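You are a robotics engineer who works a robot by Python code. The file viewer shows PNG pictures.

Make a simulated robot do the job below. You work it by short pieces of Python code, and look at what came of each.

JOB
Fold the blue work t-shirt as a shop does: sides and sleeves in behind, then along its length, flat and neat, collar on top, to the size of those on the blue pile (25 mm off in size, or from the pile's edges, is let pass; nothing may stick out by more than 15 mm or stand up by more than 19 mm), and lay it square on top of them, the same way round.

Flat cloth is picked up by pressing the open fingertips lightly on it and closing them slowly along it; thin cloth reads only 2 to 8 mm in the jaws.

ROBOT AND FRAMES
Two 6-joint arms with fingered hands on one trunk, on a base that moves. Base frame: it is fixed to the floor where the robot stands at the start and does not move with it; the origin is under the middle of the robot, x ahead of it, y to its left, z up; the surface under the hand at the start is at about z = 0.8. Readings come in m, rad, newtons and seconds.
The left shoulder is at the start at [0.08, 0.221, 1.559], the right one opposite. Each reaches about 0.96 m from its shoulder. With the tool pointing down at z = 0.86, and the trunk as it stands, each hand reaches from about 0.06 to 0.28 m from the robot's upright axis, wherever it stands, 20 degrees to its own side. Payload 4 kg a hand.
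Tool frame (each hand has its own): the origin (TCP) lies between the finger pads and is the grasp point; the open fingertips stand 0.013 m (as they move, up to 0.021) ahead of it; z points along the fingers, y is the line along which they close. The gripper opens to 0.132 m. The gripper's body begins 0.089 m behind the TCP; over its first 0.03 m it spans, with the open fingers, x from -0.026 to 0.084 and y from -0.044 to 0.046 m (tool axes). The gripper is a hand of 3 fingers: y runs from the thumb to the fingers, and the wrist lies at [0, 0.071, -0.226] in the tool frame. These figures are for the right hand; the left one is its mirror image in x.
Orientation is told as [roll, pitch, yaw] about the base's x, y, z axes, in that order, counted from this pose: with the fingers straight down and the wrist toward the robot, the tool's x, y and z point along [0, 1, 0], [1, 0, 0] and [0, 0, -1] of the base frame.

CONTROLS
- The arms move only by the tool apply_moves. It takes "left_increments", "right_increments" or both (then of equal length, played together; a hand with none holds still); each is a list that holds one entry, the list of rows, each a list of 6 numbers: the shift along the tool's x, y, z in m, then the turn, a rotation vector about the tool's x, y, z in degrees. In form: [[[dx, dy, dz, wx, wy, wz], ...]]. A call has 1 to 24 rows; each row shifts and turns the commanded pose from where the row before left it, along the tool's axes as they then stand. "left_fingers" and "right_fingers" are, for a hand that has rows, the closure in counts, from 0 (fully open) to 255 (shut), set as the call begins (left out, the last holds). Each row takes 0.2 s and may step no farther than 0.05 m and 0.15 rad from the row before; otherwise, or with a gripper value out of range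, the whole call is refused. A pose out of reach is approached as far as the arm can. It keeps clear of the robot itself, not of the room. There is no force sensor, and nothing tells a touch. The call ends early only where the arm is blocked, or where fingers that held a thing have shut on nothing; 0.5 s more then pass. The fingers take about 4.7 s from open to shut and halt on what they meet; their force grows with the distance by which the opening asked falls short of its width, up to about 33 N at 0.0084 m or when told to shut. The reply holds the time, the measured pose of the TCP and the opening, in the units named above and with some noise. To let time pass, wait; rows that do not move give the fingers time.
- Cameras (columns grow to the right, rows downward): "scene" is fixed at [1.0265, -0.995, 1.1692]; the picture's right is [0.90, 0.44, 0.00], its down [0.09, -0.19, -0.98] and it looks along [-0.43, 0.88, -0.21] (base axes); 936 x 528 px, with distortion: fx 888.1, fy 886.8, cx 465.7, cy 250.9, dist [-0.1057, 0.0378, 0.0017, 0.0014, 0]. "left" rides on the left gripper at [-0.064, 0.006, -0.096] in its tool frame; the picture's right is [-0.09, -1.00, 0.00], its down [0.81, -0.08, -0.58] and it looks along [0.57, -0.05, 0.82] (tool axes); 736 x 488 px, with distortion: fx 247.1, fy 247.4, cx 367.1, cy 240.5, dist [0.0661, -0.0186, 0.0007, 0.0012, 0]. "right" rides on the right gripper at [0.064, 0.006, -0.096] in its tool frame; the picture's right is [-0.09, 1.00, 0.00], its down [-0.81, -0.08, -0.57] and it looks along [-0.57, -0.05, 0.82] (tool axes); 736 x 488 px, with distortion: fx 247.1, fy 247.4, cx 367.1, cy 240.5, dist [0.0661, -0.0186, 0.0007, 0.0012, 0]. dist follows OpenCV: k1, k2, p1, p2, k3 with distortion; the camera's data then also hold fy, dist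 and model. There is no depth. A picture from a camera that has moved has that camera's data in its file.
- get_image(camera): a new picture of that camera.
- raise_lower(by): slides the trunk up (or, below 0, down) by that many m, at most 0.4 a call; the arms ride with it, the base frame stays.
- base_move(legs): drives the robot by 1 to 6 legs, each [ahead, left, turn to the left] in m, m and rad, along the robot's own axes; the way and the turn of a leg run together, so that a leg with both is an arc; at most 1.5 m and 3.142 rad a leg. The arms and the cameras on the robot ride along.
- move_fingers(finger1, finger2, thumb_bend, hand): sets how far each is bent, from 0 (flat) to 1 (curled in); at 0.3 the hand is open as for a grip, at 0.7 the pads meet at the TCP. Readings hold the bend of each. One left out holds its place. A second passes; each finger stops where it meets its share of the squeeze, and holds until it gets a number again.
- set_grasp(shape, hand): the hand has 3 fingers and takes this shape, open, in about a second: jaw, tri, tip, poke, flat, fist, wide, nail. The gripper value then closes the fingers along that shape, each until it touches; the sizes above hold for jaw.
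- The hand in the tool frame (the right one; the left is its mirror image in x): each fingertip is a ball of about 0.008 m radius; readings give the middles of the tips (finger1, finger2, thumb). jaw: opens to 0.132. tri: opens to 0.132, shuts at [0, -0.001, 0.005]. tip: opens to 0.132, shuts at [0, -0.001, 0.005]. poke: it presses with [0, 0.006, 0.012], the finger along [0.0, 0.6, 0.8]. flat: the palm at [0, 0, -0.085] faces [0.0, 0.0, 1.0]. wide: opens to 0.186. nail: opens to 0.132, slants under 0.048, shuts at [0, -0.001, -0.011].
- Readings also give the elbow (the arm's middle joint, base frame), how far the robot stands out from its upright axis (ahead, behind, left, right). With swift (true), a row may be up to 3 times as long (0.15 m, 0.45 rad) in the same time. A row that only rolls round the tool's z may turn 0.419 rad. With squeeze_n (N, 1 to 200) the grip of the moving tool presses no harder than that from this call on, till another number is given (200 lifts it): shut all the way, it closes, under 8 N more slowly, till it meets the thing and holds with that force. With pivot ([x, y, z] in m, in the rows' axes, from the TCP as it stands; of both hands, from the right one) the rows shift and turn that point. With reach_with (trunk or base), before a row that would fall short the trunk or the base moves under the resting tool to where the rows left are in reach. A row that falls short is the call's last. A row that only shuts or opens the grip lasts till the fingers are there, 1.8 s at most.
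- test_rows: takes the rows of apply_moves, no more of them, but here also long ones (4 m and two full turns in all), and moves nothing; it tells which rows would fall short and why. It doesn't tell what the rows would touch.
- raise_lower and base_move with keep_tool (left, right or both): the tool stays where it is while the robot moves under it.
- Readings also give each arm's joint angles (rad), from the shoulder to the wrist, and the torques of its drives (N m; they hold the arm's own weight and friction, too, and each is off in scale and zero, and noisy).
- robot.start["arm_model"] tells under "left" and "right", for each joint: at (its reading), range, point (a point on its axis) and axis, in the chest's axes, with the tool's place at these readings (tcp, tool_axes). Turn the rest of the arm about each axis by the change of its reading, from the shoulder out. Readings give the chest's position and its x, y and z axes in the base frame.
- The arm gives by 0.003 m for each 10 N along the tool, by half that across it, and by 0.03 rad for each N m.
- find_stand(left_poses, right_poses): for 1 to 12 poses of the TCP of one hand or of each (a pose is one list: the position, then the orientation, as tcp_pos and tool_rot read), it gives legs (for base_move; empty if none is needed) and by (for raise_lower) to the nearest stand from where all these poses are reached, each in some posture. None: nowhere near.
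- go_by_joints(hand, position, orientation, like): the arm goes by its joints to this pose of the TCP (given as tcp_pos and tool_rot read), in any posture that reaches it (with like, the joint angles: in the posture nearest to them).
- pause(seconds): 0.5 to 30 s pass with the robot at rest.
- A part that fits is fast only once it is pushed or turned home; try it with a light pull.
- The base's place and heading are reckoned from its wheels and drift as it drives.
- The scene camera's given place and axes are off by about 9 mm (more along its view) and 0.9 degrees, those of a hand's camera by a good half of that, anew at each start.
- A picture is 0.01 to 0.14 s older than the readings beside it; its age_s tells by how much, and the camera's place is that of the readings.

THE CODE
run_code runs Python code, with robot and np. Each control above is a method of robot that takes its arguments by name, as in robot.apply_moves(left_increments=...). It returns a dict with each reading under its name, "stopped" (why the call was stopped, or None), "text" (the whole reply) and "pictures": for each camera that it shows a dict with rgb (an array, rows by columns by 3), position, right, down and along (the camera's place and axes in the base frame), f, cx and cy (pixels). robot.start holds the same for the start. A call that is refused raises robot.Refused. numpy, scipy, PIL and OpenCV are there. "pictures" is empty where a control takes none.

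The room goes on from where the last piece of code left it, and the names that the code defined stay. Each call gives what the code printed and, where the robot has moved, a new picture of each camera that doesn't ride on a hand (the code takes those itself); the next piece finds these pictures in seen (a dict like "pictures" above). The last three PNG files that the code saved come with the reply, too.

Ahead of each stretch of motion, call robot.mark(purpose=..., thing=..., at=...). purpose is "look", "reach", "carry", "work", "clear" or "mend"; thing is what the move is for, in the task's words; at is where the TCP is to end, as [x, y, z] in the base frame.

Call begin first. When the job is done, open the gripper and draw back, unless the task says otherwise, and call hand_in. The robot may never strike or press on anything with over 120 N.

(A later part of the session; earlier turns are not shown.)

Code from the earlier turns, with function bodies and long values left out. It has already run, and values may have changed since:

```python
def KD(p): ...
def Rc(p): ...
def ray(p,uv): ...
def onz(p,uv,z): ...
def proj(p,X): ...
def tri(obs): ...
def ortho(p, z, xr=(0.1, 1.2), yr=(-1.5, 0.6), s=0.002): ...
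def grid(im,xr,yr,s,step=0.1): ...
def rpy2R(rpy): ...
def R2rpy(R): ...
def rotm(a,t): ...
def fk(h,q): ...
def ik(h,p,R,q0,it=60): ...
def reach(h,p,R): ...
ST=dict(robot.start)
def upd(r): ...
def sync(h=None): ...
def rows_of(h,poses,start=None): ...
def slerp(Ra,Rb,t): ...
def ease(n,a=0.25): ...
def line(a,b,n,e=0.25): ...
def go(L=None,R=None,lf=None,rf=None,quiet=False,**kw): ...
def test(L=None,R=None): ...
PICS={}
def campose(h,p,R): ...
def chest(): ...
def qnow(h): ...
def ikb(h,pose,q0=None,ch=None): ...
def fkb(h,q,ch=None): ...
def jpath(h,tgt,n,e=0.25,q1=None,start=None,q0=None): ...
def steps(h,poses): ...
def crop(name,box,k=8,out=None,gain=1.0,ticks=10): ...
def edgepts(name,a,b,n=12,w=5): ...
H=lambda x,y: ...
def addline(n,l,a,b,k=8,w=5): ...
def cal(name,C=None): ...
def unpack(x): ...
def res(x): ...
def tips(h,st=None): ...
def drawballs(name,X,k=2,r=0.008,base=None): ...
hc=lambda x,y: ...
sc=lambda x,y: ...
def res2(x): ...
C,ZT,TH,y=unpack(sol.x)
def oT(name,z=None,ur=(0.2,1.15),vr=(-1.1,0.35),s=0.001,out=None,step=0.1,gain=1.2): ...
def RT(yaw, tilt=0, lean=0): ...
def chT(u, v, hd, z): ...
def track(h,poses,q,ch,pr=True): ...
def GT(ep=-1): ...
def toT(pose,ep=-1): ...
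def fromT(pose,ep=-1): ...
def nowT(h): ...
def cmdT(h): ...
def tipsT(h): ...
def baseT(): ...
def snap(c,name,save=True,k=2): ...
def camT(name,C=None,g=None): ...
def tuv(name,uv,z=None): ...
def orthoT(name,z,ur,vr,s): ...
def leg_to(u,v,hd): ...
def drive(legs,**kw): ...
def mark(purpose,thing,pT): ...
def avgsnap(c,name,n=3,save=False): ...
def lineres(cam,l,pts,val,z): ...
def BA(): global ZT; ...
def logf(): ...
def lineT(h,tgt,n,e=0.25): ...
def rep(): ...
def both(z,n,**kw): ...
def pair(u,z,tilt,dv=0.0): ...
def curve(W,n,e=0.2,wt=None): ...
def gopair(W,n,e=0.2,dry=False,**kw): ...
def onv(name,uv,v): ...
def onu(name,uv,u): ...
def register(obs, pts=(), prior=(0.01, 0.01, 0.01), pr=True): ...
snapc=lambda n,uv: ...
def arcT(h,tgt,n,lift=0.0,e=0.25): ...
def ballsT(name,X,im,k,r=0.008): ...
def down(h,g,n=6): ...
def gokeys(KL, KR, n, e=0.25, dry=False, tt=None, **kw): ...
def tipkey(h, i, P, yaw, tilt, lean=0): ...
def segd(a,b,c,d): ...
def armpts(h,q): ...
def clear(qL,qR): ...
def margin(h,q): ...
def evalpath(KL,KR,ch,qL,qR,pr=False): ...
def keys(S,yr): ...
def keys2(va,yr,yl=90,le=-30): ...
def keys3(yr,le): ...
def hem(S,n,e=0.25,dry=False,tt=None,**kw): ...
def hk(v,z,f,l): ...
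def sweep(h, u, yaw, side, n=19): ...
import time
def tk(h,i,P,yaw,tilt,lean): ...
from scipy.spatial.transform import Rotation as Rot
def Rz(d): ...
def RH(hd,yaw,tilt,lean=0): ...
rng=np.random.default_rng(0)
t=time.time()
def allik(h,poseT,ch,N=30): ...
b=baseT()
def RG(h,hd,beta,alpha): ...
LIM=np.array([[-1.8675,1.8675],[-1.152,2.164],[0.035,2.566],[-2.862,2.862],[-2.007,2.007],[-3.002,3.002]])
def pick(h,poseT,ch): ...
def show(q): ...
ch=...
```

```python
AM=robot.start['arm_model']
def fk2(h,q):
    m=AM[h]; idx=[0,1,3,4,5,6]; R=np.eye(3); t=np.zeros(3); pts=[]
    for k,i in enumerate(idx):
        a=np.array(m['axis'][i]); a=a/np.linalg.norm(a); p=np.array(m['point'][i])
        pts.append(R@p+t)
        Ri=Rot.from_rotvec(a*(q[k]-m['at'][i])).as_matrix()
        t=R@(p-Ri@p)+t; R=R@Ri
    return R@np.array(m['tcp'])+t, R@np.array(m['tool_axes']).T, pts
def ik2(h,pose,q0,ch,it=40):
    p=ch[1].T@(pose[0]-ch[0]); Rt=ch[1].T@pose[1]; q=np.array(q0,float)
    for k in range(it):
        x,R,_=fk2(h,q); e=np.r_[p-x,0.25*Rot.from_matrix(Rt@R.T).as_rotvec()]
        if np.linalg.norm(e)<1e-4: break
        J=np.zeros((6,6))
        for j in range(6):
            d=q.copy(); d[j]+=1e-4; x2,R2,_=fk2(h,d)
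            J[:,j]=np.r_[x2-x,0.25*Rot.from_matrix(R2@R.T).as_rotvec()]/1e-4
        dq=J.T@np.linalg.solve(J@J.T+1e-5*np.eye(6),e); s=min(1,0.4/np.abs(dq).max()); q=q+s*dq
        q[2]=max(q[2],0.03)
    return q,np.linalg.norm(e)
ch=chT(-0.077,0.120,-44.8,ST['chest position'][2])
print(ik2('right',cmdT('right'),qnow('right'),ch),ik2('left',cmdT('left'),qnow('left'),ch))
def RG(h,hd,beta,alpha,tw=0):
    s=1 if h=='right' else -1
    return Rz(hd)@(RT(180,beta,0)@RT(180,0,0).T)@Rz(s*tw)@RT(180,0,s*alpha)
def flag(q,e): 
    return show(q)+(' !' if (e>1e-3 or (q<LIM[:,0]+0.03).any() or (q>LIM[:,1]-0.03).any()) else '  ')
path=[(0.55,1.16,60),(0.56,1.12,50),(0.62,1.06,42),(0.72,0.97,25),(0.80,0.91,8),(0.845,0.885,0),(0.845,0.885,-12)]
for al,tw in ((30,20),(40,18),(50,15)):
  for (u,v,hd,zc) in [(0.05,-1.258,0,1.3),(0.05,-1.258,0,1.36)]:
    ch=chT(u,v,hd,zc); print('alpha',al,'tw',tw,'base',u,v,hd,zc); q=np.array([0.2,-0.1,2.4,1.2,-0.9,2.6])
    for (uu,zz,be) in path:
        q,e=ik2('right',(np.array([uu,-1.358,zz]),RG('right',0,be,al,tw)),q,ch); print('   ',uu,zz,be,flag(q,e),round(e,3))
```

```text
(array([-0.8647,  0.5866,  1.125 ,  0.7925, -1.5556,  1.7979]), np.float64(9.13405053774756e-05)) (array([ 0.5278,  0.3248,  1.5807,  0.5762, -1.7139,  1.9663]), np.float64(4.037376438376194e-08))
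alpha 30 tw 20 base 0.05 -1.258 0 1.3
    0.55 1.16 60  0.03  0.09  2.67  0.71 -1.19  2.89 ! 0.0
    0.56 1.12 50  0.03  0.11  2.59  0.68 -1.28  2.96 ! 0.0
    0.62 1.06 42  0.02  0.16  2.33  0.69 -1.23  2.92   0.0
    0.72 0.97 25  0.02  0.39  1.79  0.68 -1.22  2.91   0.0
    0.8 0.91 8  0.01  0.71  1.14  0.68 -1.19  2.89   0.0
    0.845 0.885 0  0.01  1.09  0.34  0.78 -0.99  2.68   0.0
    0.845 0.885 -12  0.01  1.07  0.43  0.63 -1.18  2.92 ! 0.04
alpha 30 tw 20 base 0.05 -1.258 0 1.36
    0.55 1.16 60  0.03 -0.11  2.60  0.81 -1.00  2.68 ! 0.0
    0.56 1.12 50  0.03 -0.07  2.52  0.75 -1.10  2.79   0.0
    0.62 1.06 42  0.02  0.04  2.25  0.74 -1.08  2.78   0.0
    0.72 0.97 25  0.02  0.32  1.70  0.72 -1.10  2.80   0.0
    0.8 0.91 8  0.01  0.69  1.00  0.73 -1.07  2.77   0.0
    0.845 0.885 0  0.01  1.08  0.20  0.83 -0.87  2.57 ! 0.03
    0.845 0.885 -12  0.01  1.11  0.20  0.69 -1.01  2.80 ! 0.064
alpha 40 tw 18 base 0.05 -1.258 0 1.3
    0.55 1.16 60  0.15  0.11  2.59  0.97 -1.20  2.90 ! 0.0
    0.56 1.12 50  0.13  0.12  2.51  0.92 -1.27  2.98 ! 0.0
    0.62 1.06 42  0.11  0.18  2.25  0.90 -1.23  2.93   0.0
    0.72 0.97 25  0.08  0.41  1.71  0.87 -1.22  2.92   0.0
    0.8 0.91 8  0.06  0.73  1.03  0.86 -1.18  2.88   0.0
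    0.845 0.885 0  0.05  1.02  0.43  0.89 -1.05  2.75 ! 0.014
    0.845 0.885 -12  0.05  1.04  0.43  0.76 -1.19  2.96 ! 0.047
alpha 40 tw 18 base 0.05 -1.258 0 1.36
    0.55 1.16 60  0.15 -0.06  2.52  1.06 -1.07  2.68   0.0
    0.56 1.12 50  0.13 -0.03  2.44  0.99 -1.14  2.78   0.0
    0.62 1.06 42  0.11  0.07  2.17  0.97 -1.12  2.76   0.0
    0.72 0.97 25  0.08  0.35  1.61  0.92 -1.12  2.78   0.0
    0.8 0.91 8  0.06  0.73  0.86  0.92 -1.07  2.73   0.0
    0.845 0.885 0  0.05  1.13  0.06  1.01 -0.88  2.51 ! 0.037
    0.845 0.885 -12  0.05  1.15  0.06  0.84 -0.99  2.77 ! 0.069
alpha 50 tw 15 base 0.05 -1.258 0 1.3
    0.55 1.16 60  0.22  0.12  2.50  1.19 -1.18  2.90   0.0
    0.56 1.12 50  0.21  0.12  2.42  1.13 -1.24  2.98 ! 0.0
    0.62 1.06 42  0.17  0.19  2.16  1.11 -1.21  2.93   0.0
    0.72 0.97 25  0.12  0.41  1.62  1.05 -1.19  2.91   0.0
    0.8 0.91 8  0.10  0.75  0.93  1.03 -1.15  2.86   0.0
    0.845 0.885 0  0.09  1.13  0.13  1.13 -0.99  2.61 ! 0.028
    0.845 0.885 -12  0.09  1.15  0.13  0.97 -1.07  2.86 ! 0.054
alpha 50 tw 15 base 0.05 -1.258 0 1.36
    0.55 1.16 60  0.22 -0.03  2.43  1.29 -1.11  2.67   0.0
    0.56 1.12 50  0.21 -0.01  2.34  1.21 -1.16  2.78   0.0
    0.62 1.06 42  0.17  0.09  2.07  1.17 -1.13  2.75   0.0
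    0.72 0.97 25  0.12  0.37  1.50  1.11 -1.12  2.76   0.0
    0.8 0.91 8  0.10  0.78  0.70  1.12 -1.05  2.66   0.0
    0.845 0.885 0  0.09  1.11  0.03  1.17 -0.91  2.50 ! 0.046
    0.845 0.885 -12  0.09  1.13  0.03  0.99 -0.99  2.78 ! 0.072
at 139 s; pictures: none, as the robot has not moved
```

```python
def walk(h,poses,q,ch,pr=False):
    out=[]
    for P in poses:
        q,e=ik2(h,P,q,ch); out.append((q.copy(),e))
    return out
for (u,v,hd,zc,aL,aR) in [(0.32,0.74,-65,1.3,-25,50),(0.40,0.76,-75,1.3,-20,45),(0.45,0.76,-85,1.3,-15,40),(0.45,0.76,-85,1.36,-15,40),(0.5,0.76,-90,1.36,-10,35)]:
    ch=chT(u,v,hd,zc); print('B1',u,v,hd,zc,aL,aR)
    qL=np.array([-0.4,0,1.2,-2.6,-1.3,-0.5]); qR=np.array([0,0,1.0,2.6,-1.4,0.5])
    for (vv,zz,be) in [(0.34,0.80,90),(0.264,0.805,90),(0.23,0.92,70),(0.2,1.05,50),(0.18,1.15,40)]:
        qL,eL=ik2('left',(np.array([0.595,vv,zz]),RG('left',-90,be,aL)),qL,ch); qR,eR=ik2('right',(np.array([0.395,vv,zz]),RG('right',-90,be,aR)),qR,ch)
        print('   ',vv,zz,be,'L',flag(qL,eL),'R',flag(qR,eR))
path=[(0.60,1.10,45),(0.66,1.03,35),(0.73,0.97,22),(0.80,0.91,5),(0.845,0.885,-10),(0.845,0.885,-20),(0.93,0.885,10)]
for (u,v,hd,zc,aL,aR,tw) in [(0.15,-1.04,0,1.33,-15,40,10),(0.15,-1.04,0,1.33,-25,50,10),(0.15,-1.04,10,1.33,-15,40,10),(0.15,-1.04,0,1.38,-15,40,10)]:
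    ch=chT(u,v,hd,zc); print('B2',u,v,hd,zc,aL,aR,tw)
    qL=np.array([-0.8,0,2.3,-1.0,-1.3,-2.2]); qR=np.array([0.8,0,2.3,1.4,-1.4,2.7])
    for (uu,zz,be) in path:
        qL,eL=ik2('left',(np.array([uu,-1.158,zz]),RG('left',0,be,aL)),qL,ch); qR,eR=ik2('right',(np.array([uu,-1.358,zz]),RG('right',0,be,aR,tw)),qR,ch)
        print('   ',uu,zz,be,'L',flag(qL,eL),'R',flag(qR,eR))
```

```text
B1 0.32 0.74 -65 1.3 -25 50
    0.34 0.8 90 L -0.69 -0.26  1.33 -2.62 -1.36 -0.60   R -0.24 -0.51  1.48  2.99 -1.31  0.17 !
    0.264 0.805 90 L -0.62 -0.08  1.18 -2.66 -1.31 -0.57   R  0.04 -0.38  1.42  2.77 -1.30  0.42  
    0.23 0.92 70 L -0.61 -0.18  1.85 -2.10 -0.58 -1.32   R  0.07 -0.50  2.04  2.56 -0.59  0.95  
    0.2 1.05 50 L -0.59  0.10  2.18 -0.70 -0.80 -2.91   R  0.13 -0.32  2.47  0.72 -0.51  3.08 !
    0.18 1.15 40 L -0.57  0.45  2.19 -0.49 -1.24 -3.24 ! R  0.16  0.06  2.60  0.40 -1.09  3.59 !
B1 0.4 0.76 -75 1.3 -20 45
    0.34 0.8 90 L -0.82 -0.27  1.33 -2.49 -1.47 -0.77   R  0.03 -0.48  1.46  2.72 -1.38  0.46  
    0.264 0.805 90 L -0.68 -0.11  1.20 -2.57 -1.37 -0.68   R  0.12 -0.32  1.38  2.65 -1.34  0.57  
    0.23 0.92 70 L -0.65 -0.20  1.88 -2.01 -0.70 -1.42   R  0.13 -0.43  2.01  2.32 -0.65  1.20  
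    0.2 1.05 50 L -0.60  0.08  2.22 -0.82 -0.89 -2.79   R  0.15 -0.21  2.42  0.83 -0.65  2.98 !
    0.18 1.15 40 L -0.57  0.44  2.23 -0.59 -1.32 -3.15 ! R  0.16  0.17  2.51  0.52 -1.16  3.49 !
B1 0.45 0.76 -85 1.3 -15 40
    0.34 0.8 90 L -0.88 -0.32  1.37 -2.41 -1.56 -0.85   R -0.01 -0.43  1.44  2.69 -1.38  0.51  
    0.264 0.805 90 L -0.67 -0.18  1.28 -2.52 -1.41 -0.73   R  0.02 -0.27  1.35  2.66 -1.33  0.57  
    0.23 0.92 70 L -0.62 -0.29  1.96 -1.98 -0.76 -1.44   R  0.03 -0.37  1.98  2.27 -0.62  1.24  
    0.2 1.05 50 L -0.54  0.01  2.32 -0.85 -0.95 -2.74   R  0.04 -0.13  2.37  0.77 -0.70  2.99 !
    0.18 1.15 40 L -0.49  0.40  2.33 -0.61 -1.40 -3.11 ! R  0.04  0.25  2.44  0.51 -1.20  3.44 !
B1 0.45 0.76 -85 1.36 -15 40
    0.34 0.8 90 L -0.88 -0.19  1.03 -2.40 -1.72 -0.72   R -0.01 -0.31  1.12  2.70 -1.55  0.42  
    0.264 0.805 90 L -0.67 -0.05  0.92 -2.53 -1.59 -0.60   R  0.02 -0.14  1.01  2.67 -1.51  0.47  
    0.23 0.92 70 L -0.62 -0.27  1.77 -2.13 -0.85 -1.22   R  0.03 -0.35  1.79  2.42 -0.74  1.04  
    0.2 1.05 50 L -0.54 -0.08  2.22 -0.97 -0.83 -2.54   R  0.04 -0.21  2.25  0.98 -0.57  2.73  
    0.18 1.15 40 L -0.49  0.25  2.30 -0.64 -1.25 -3.00 ! R  0.04  0.09  2.38  0.56 -1.02  3.32 !
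B1 0.5 0.76 -90 1.36 -10 35
    0.34 0.8 90 L -0.96 -0.18  1.03 -2.35 -1.76 -0.76   R  0.08 -0.29  1.11  2.63 -1.58  0.48  
    0.264 0.805 90 L -0.71 -0.06  0.93 -2.50 -1.61 -0.63   R  0.05 -0.13  0.99  2.65 -1.52  0.49  
    0.23 0.92 70 L -0.65 -0.29  1.79 -2.09 -0.89 -1.23   R  0.05 -0.33  1.79  2.35 -0.74  1.08  
    0.2 1.05 50 L -0.56 -0.10  2.24 -0.99 -0.87 -2.47   R  0.04 -0.18  2.24  0.95 -0.62  2.72  
    0.18 1.15 40 L -0.50  0.24  2.33 -0.66 -1.28 -2.94   R  0.04  0.14  2.36  0.57 -1.08  3.27 !
B2 0.15 -1.04 0 1.33 -15 40 10
    0.6 1.1 45 L -1.18  0.33  2.02 -1.38 -1.49 -2.55   R  0.87  0.09  2.32  1.50 -1.55  2.78  
    0.66 1.03 35 L -1.02  0.36  1.85 -1.17 -1.45 -2.50   R  0.71  0.14  2.09  1.31 -1.51  2.73  
    0.73 0.97 22 L -0.85  0.49  1.57 -0.92 -1.40 -2.51   R  0.57  0.30  1.77  1.12 -1.48  2.76  
    0.8 0.91 5 L -0.69  0.73  1.07 -0.67 -1.32 -2.53   R  0.46  0.54  1.28  0.94 -1.44  2.80  
    0.845 0.885 -10 L -0.60  1.06  0.43 -0.48 -1.19 -2.55 ! R  0.40  0.86  0.67  0.82 -1.37  2.79  
    0.845 0.885 -20 L -0.57  1.08  0.43 -0.34 -1.32 -2.66 ! R  0.38  1.19  0.03  0.78 -1.22  2.69 !
    0.93 0.885 10 L -0.59  0.99  0.52 -0.72 -0.95 -2.41 ! R  0.38  1.16  0.03  1.19 -1.00  2.18 !
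B2 0.15 -1.04 0 1.33 -25 50 10
    0.6 1.1 45 L -1.19  0.40  1.88 -1.51 -1.56 -2.59   R  0.87  0.15  2.19  1.63 -1.59  2.82  
    0.66 1.03 35 L -1.04  0.43  1.70 -1.30 -1.52 -2.52   R  0.73  0.20  1.95  1.44 -1.56  2.76  
    0.73 0.97 22 L -0.88  0.56  1.42 -1.06 -1.46 -2.52   R  0.60  0.34  1.62  1.26 -1.52  2.77  
    0.8 0.91 5 L -0.74  0.82  0.86 -0.81 -1.34 -2.50   R  0.50  0.59  1.11  1.08 -1.46  2.78  
    0.845 0.885 -10 L -0.64  1.23  0.06 -0.64 -1.12 -2.47 ! R  0.44  0.95  0.41  0.98 -1.34  2.72 !
    0.845 0.885 -20 L -0.61  1.24  0.06 -0.48 -1.21 -2.62 ! R  0.42  0.95  0.43  0.86 -1.43  2.89 !
    0.93 0.885 10 L -0.63  1.20  0.06 -0.96 -0.91 -2.21 ! R  0.41  0.94  0.43  1.18 -1.19  2.45 !
B2 0.15 -1.04 10 1.33 -15 40 10
    0.6 1.1 45 L -1.28  0.39  1.93 -1.34 -1.43 -2.53   R  1.16  0.08  2.34  1.59 -1.63  2.79  
    0.66 1.03 35 L -1.14  0.43  1.73 -1.14 -1.39 -2.48   R  0.99  0.11  2.13  1.37 -1.59  2.73  
    0.73 0.97 22 L -0.98  0.58  1.42 -0.91 -1.34 -2.48   R  0.82  0.25  1.84  1.15 -1.55  2.76  
    0.8 0.91 5 L -0.84  0.88  0.79 -0.68 -1.21 -2.47   R  0.69  0.47  1.40  0.95 -1.52  2.81  
    0.845 0.885 -10 L -0.76  1.27  0.03 -0.49 -1.00 -2.49 ! R  0.62  0.73  0.91  0.82 -1.48  2.84  
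    0.845 0.885 -20 L -0.73  1.28  0.03 -0.35 -1.13 -2.62 ! R  0.60  0.87  0.65  0.74 -1.49  2.88  
    0.93 0.885 10 L -0.75  1.24  0.03 -0.79 -0.75 -2.27 ! R  0.60  0.85  0.64  1.06 -1.19  2.46  
B2 0.15 -1.04 0 1.38 -15 40 10
    0.6 1.1 45 L -1.18  0.26  1.96 -1.40 -1.46 -2.42   R  0.87  0.00  2.24  1.51 -1.54  2.62  
    0.66 1.03 35 L -1.02  0.30  1.78 -1.18 -1.40 -2.38   R  0.71  0.08  2.00  1.32 -1.48  2.59  
    0.73 0.97 22 L -0.85  0.44  1.49 -0.94 -1.33 -2.41   R  0.57  0.25  1.68  1.13 -1.42  2.64  
    0.8 0.91 5 L -0.69  0.72  0.95 -0.70 -1.22 -2.44   R  0.46  0.53  1.15  0.95 -1.36  2.69  
    0.845 0.885 -10 L -0.60  1.13  0.15 -0.52 -1.00 -2.45 ! R  0.40  1.01  0.21  0.89 -1.17  2.55 !
    0.845 0.885 -20 L -0.57  1.15  0.15 -0.36 -1.12 -2.59 ! R  0.38  0.92  0.43  0.73 -1.34  2.82 !
    0.93 0.885 10 L -0.59  1.11  0.15 -0.86 -0.76 -2.19 ! R  0.38  0.88  0.47  1.07 -1.06  2.39 !
at 139 s; pictures: none, as the robot has not moved
```

```python
def scan(ub,zc,al,path):
    ch=chT(ub,-1.258,0,zc); print('base u',ub,'zc',zc,'alpha',al); q=np.array([0.2,-0.1,2.4,1.2,-0.9,2.6])
    for (uu,zz,be,tw) in path:
        q,e=ik2('right',(np.array([uu,-1.358,zz]),RG('right',0,be,al,tw)),q,ch); print('   ',uu,zz,be,tw,flag(q,e),round(e,3))
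path=[(0.575,1.19,68,20),(0.575,1.12,62,18),(0.62,1.06,52,18),(0.72,0.97,35,18),(0.80,0.91,20,18),(0.845,0.885,12,18),(0.88,0.885,25,12),(0.94,0.885,40,5)]
for ub,zc,al in [(0.055,1.34,32),(0.055,1.34,38),(0.055,1.31,35),(0.055,1.37,35)]:
    scan(ub,zc,al,path)
import PIL.Image as I
ims=[I.fromarray(np.asarray(PICS[n]['rgb']).astype(np.uint8)) for n in ['r1','r2','r3','r4']]
W=I.new('RGB',(1472,976))
for k,im in enumerate(ims): W.paste(im,((k%2)*736,(k//2)*488))
W.save('old.png')
```

```text
base u 0.055 zc 1.34 alpha 32
    0.575 1.19 68 20  0.06  0.00  2.59  0.88 -0.99  2.65 ! 0.0
    0.575 1.12 62 18  0.05 -0.13  2.50  0.93 -0.90  2.56   0.0
    0.62 1.06 52 18  0.04 -0.03  2.29  0.88 -0.94  2.63   0.0
    0.72 0.97 35 18  0.03  0.24  1.80  0.82 -0.99  2.71   0.0
    0.8 0.91 20 18  0.02  0.54  1.25  0.80 -0.99  2.72   0.0
    0.845 0.885 12 18  0.02  0.80  0.75  0.85 -0.92  2.63   0.0
    0.88 0.885 25 12  0.02  0.74  0.79  1.02 -0.69  2.44   0.0
    0.94 0.885 40 5  0.00  0.96  0.22  2.04 -0.54  1.35 ! 0.002
base u 0.055 zc 1.34 alpha 38
    0.575 1.19 68 20  0.12  0.05  2.54  1.03 -1.06  2.65 ! 0.0
    0.575 1.12 62 18  0.12 -0.09  2.46  1.08 -0.98  2.55   0.0
    0.62 1.06 52 18  0.10 -0.00  2.24  1.02 -1.00  2.60   0.0
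    0.72 0.97 35 18  0.07  0.27  1.74  0.95 -1.03  2.67   0.0
    0.8 0.91 20 18  0.05  0.57  1.17  0.93 -1.01  2.67   0.0
    0.845 0.885 12 18  0.05  0.87  0.59  1.00 -0.93  2.53   0.0
    0.88 0.885 25 12  0.04  0.80  0.64  1.22 -0.73  2.30   0.0
    0.94 0.885 40 5  0.03  0.86  0.43  1.89 -0.57  1.58 ! 0.02
base u 0.055 zc 1.31 alpha 35
    0.575 1.19 68 20  0.09  0.12  2.59  0.90 -1.10  2.76 ! 0.0
    0.575 1.12 62 18  0.09 -0.04  2.52  0.94 -1.00  2.67   0.0
    0.62 1.06 52 18  0.07  0.04  2.32  0.90 -1.03  2.71   0.0
    0.72 0.97 35 18  0.05  0.28  1.83  0.85 -1.06  2.76   0.0
    0.8 0.91 20 18  0.04  0.57  1.28  0.83 -1.05  2.76   0.0
    0.845 0.885 12 18  0.04  0.82  0.80  0.87 -0.99  2.68   0.0
    0.88 0.885 25 12  0.03  0.75  0.85  1.02 -0.76  2.51   0.0
    0.94 0.885 40 5  0.02  0.88  0.46  1.77 -0.55  1.69   0.0
base u 0.055 zc 1.37 alpha 35
    0.575 1.19 68 20  0.09 -0.06  2.53  1.02 -0.96  2.53   0.0
    0.575 1.12 62 18  0.09 -0.17  2.43  1.08 -0.88  2.43   0.0
    0.62 1.06 52 18  0.07 -0.06  2.22  1.01 -0.91  2.51   0.0
    0.72 0.97 35 18  0.05  0.23  1.72  0.93 -0.96  2.61   0.0
    0.8 0.91 20 18  0.04  0.55  1.13  0.91 -0.95  2.61   0.0
    0.845 0.885 12 18  0.04  0.89  0.49  1.02 -0.85  2.44   0.0
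    0.88 0.885 25 12  0.03  0.82  0.54  1.27 -0.66  2.18   0.0
    0.94 0.885 40 5  0.02  0.97  0.12  2.22 -0.61  1.18 ! 0.036
at 139 s; pictures: old.png
```

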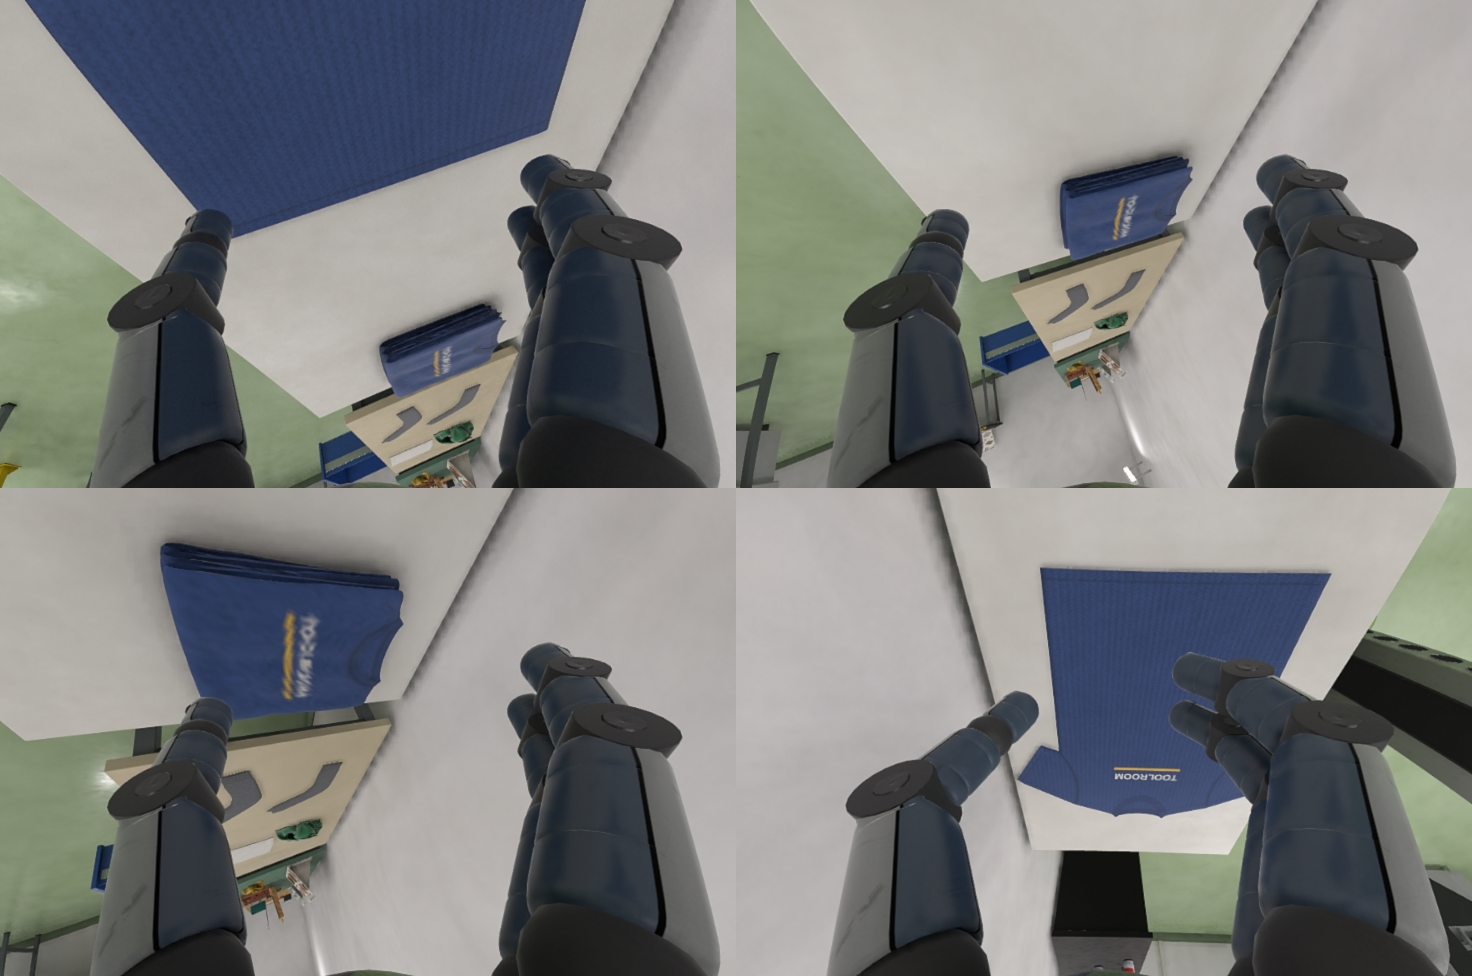

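```python
def kf(h,yaw,tilt,lean):
    p=cmdT(h)[0]; return (p[0],p[1],p[2],yaw,tilt,lean)
KL=[kf('left',90,0,6),(0.606,0.0,0.868,94,0,2),(0.603,-0.018,0.838,96,0,0),(0.603,-0.019,0.8205,96,0,0)]
KR=[kf('right',265,0,6),(0.421,-0.025,0.868,268,0,2),(0.427,-0.052,0.838,270,0,0),(0.427,-0.053,0.8205,270,0,0)]
def pk(C,ang,z):
    a=np.radians(ang); e=np.array([np.cos(a),np.sin(a)])
    L=np.array(C)+0.09*e; R=np.array(C)-0.09*e
    return (L[0],L[1],z,85+ang,0,0),(R[0],R[1],z,259+ang,0,0)
DK=[pk(C,a,0.8205) for C,a in [((0.515,-0.036),11),((0.506,0.015),8.5),((0.499,0.07),5),((0.496,0.125),1.8),((0.495,0.172),0)]]
KL2=[d[0] for d in DK]; KR2=[d[1] for d in DK]
print(np.array(KL2),np.array(KR2))
r=gokeys(KL+KL2[1:],KR+KR2[1:],22,dry=True)
```

```text
[[ 0.6033 -0.0188  0.8205 96.      0.      0.    ]
 [ 0.595   0.0283  0.8205 93.5     0.      0.    ]
 [ 0.5887  0.0778  0.8205 90.      0.      0.    ]
 [ 0.586   0.1278  0.8205 86.8     0.      0.    ]
 [ 0.585   0.172   0.8205 85.      0.      0.    ]] [[  0.4267  -0.0532   0.8205 270.       0.       0.    ]
 [  0.417    0.0017   0.8205 267.5      0.       0.    ]
 [  0.4093   0.0622   0.8205 264.       0.       0.    ]
 [  0.406    0.1222   0.8205 260.8      0.       0.    ]
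 [  0.405    0.172    0.8205 259.       0.       0.    ]]
[(np.float64(0.0241), np.float64(0.028)), (np.float64(0.028), np.float64(0.025))]
every row is in reach
left fingertips at the last pose, as now bent (base frame): [[0.541, 0.321, 0.815], [0.517, 0.318, 0.815], [0.537, 0.256, 0.816]]
right fingertips at the last pose, as now bent (base frame): [[0.37, 0.219, 0.815], [0.346, 0.219, 0.815], [0.357, 0.283, 0.816]]
at 139 s; pictures: scene
```

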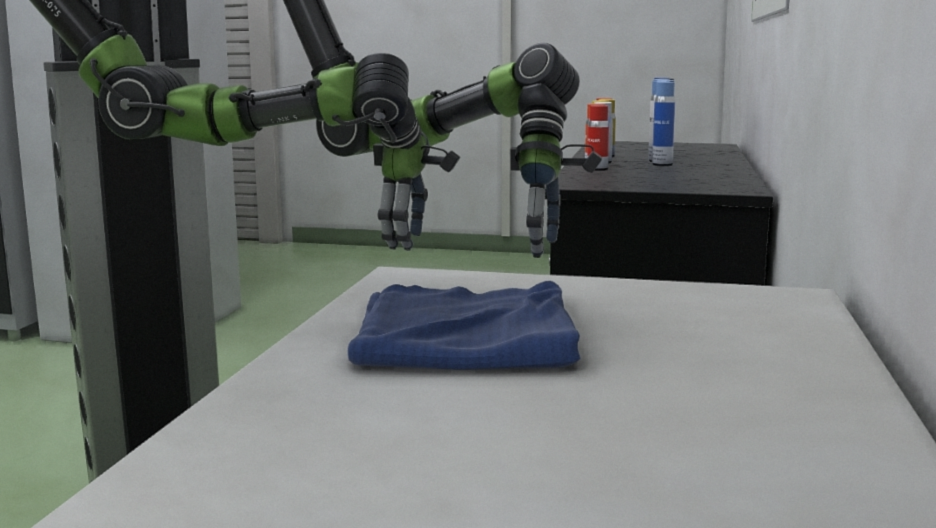

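```python
mark('reach','blue work t-shirt: press on it to slide it',KL[-1][:3])
gokeys(KL,KR,7,e=0.3)
rep()
if ST['stopped'] is None:
    mark('work','blue work t-shirt: slide its open end over the table edge',KL2[-1][:3])
    gokeys(KL2,KR2,16,e=0.25)
    rep()
avgsnap('scene','s34',3,True); avgsnap('left','l34',3,True); avgsnap('right','r34',3,True)
```

```text
left cmd [ 0.603  -0.019   0.8205] now [ 0.6028 -0.0178  0.8231] w 0.0473 tipz [0.8175 0.8175 0.8192] bend [0.56, 0.56, 0.56] tq [-0.46, 9.74, -0.92, 4.24, 0.42, 0.18, 0.07]
right cmd [ 0.427  -0.053   0.8205] now [ 0.4274 -0.0517  0.8227] w 0.0479 tipz [0.8176 0.8179 0.8187] bend [0.56, 0.56, 0.55] tq [-0.67, 28.59, -1.56, 8.16, 0.11, 0.3, -0.18]
left cmd [0.585  0.172  0.8205] now [0.5847 0.172  0.8236] w 0.0459 tipz [0.818  0.8174 0.8204] bend [0.56, 0.56, 0.56] tq [1.92, 8.29, -1.8, 3.96, -0.58, -0.19, 0.17]
right cmd [0.405  0.172  0.8205] now [0.4056 0.1721 0.8226] w 0.0469 tipz [0.8177 0.8174 0.8184] bend [0.56, 0.56, 0.56] tq [-2.19, 26.05, -0.59, 7.86, 0.66, 0.39, -0.14]
at 145 s; pictures: scene, s34.png, l34.png, r34.png
```

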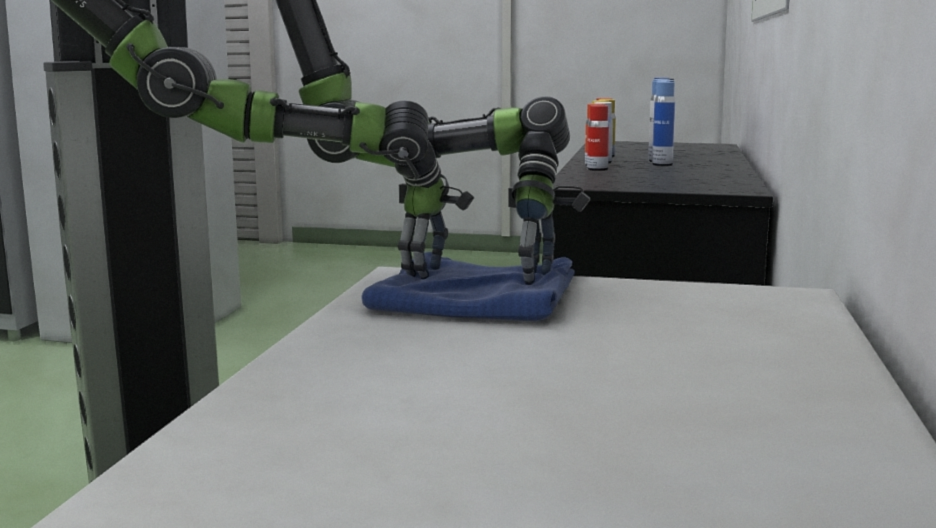

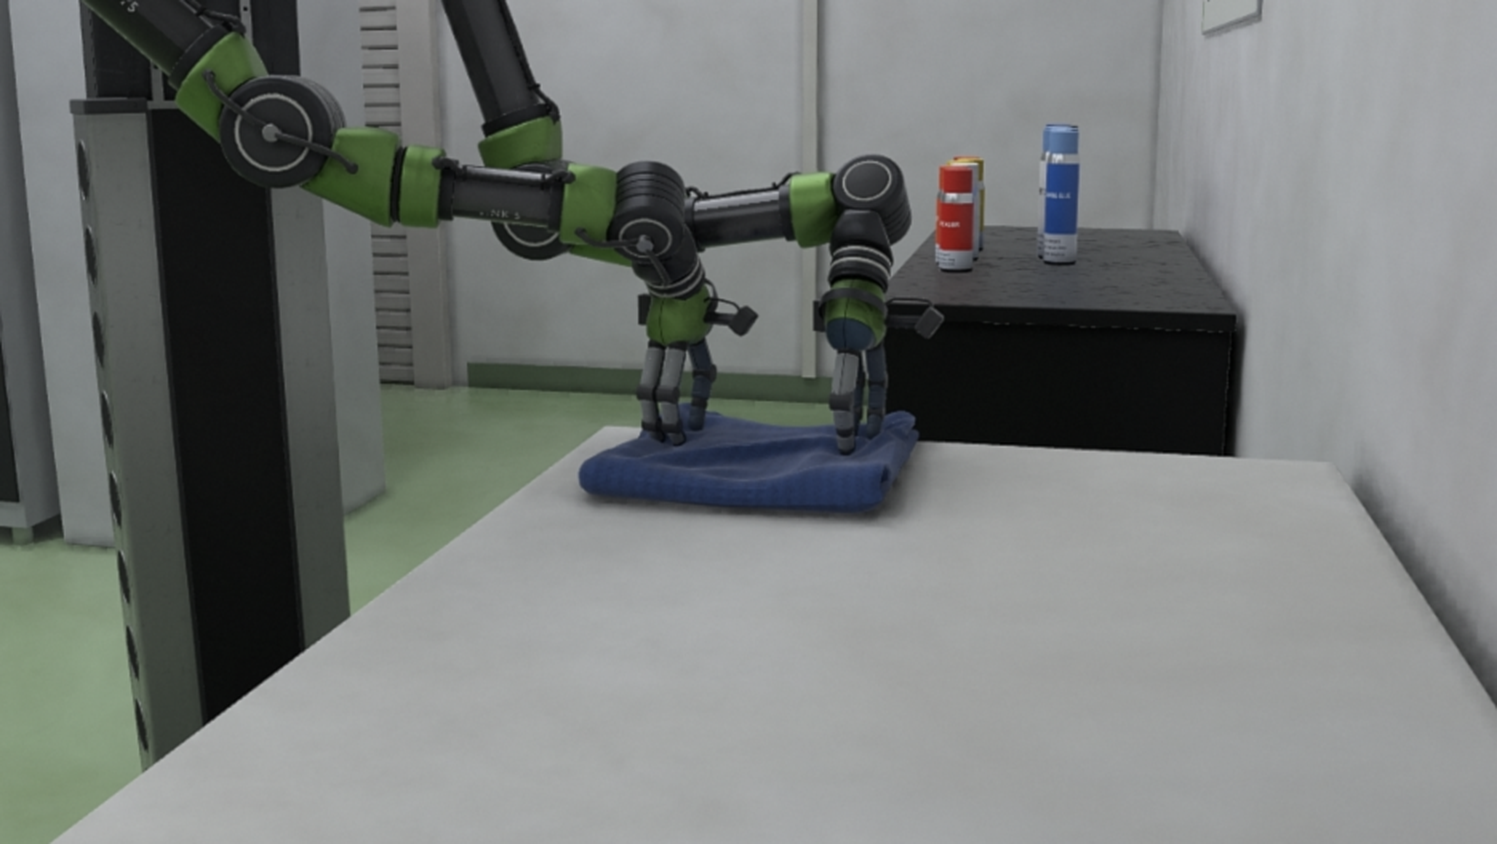

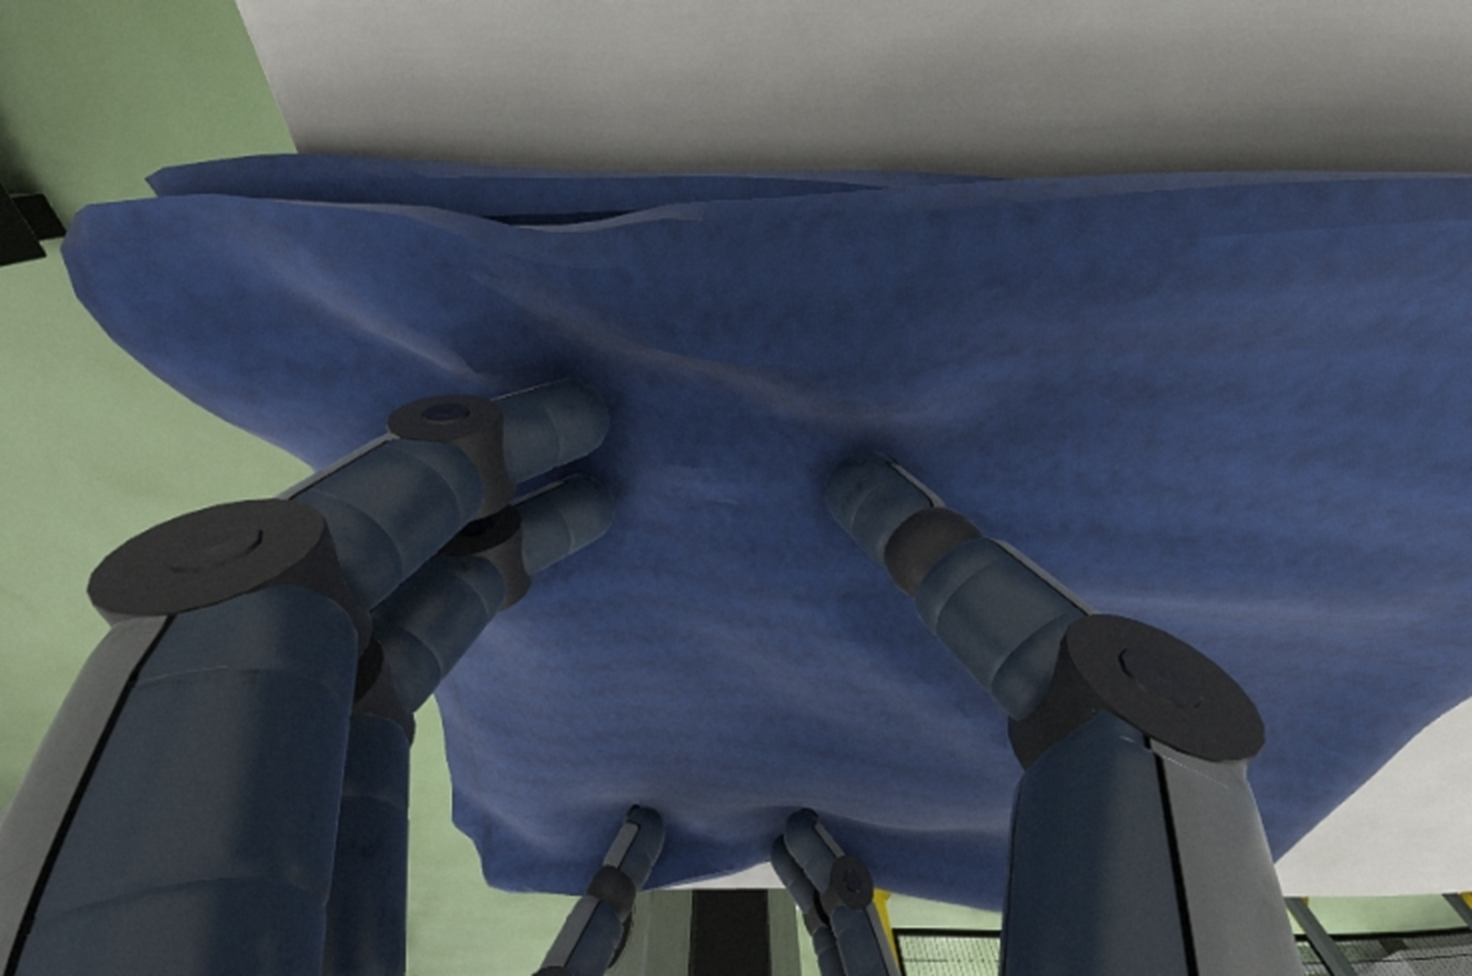

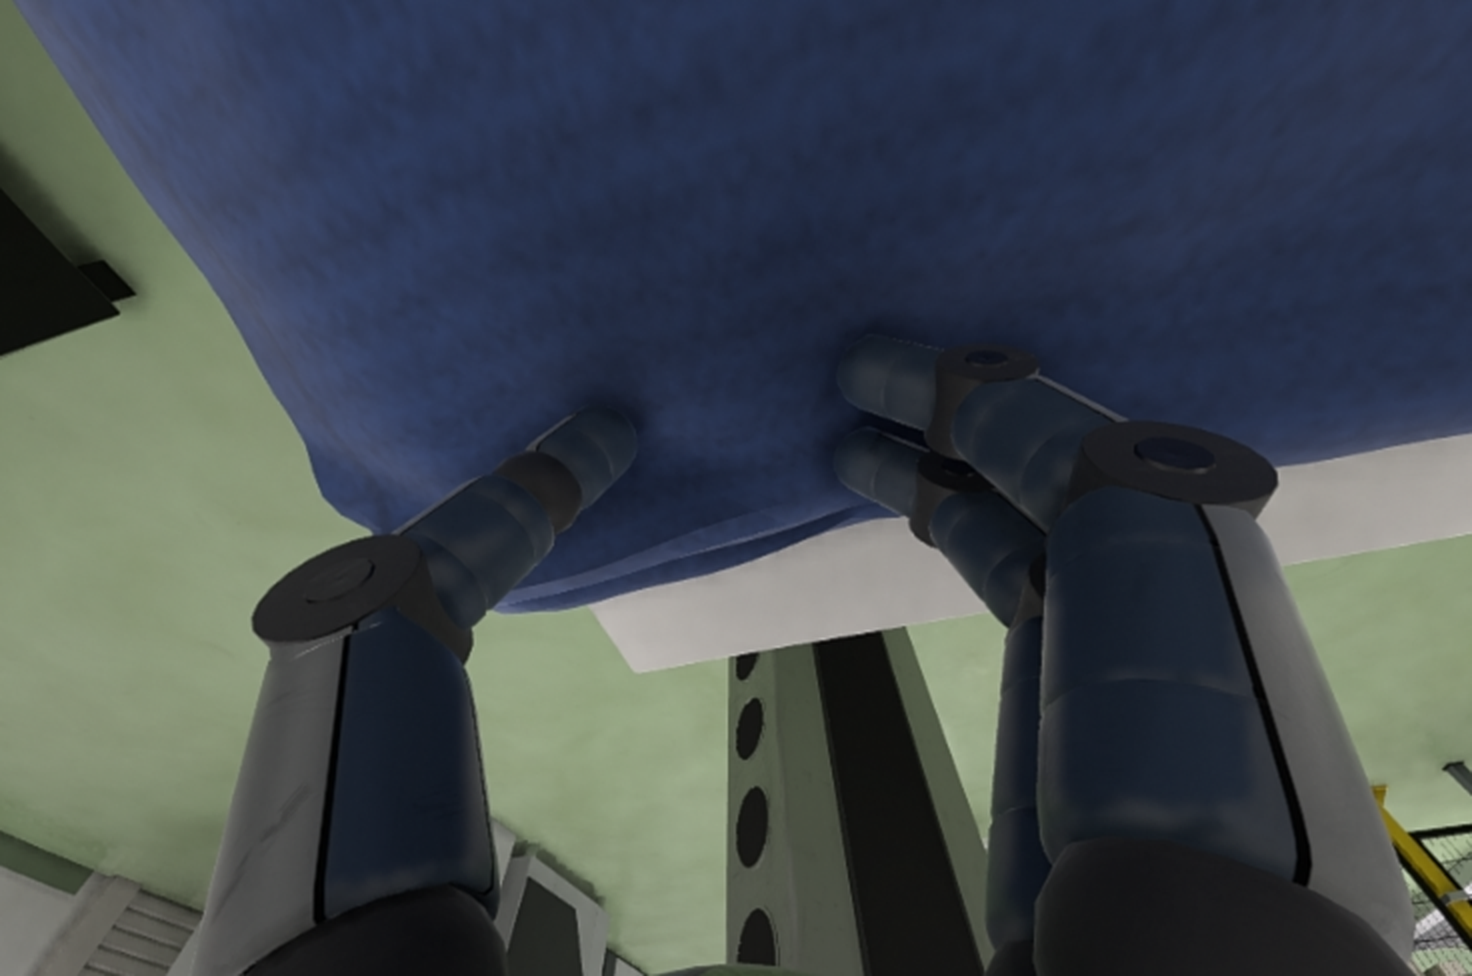

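```python
print('table edge',tuv('l34',[H(236,0),H(296,150)],ZT),tuv('r34',[H(592,610),H(635,672)],ZT))
for z in (0.79,0.80,0.81,0.82):
    print(z,'far shoulder',tuv('l34',[H(146,180)],z),'far hem',tuv('l34',[H(78,210),H(62,250)],z),'mid hem',tuv('l34',[H(315,472)],z),'R hem',tuv('r34',[H(15,0),H(205,275),H(325,497)],z))
print('far hem corner',tri([(camT('l34'),H(70,230)),(camT('s34'),(568,260))]))
print('near hem',tri([(camT('l34'),H(455,822)),(camT('r34'),H(325,497))]))
print('fold',tuv('s34',[(366,307),(548,318)],0.807))
oT('l34',0.81,(0.30,0.70),(-0.05,0.35),0.0004,out='o1.png',step=0.02,gain=1.6)
oT('r34',0.81,(0.30,0.70),(-0.05,0.35),0.0004,out='o2.png',step=0.02,gain=1.8)
crop('s34',(350,240,590,330),6,out='c1.png',gain=2.0)
```

```text
table edge [[0.6596 0.2443 0.8029]
 [0.6408 0.2444 0.8029]] [[0.3411 0.2443 0.8029]
 [0.3029 0.2441 0.8029]]
0.79 far shoulder [[0.6349 0.2849 0.79  ]] far hem [[0.6296 0.3018 0.79  ]
 [0.622  0.3104 0.79  ]] mid hem [[0.5664 0.284  0.79  ]] R hem [[0.5142 0.2803 0.79  ]
 [0.4647 0.2869 0.79  ]
 [0.4022 0.3095 0.79  ]]
0.8 far shoulder [[0.6357 0.2752 0.8   ]] far hem [[0.6308 0.2908 0.8   ]
 [0.6238 0.2986 0.8   ]] mid hem [[0.5729 0.2744 0.8   ]] R hem [[0.51   0.2707 0.8   ]
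 [0.4643 0.2768 0.8   ]
 [0.4067 0.2977 0.8   ]]
0.81 far shoulder [[0.6364 0.2656 0.81  ]] far hem [[0.6319 0.2797 0.81  ]
 [0.6256 0.2868 0.81  ]] mid hem [[0.5793 0.2648 0.81  ]] R hem [[0.5058 0.2612 0.81  ]
 [0.464  0.2667 0.81  ]
 [0.4113 0.2859 0.81  ]]
0.82 far shoulder [[0.6371 0.2559 0.82  ]] far hem [[0.6331 0.2686 0.82  ]
 [0.6274 0.275  0.82  ]] mid hem [[0.5858 0.2553 0.82  ]] R hem [[0.5016 0.2516 0.82  ]
 [0.4637 0.2567 0.82  ]
 [0.4158 0.274  0.82  ]]
far hem corner (array([0.6286, 0.2701, 0.8214]), [0.001871326936871432, 0.0018713269368712173])
near hem (array([0.413 , 0.2809, 0.8135]), [0.0005930829719542227, 0.000593082971954276])
fold [[ 0.3669 -0.0223  0.807 ]
 [ 0.6317 -0.0218  0.807 ]]
at 145 s; pictures: o1.png, o2.png, c1.png
```

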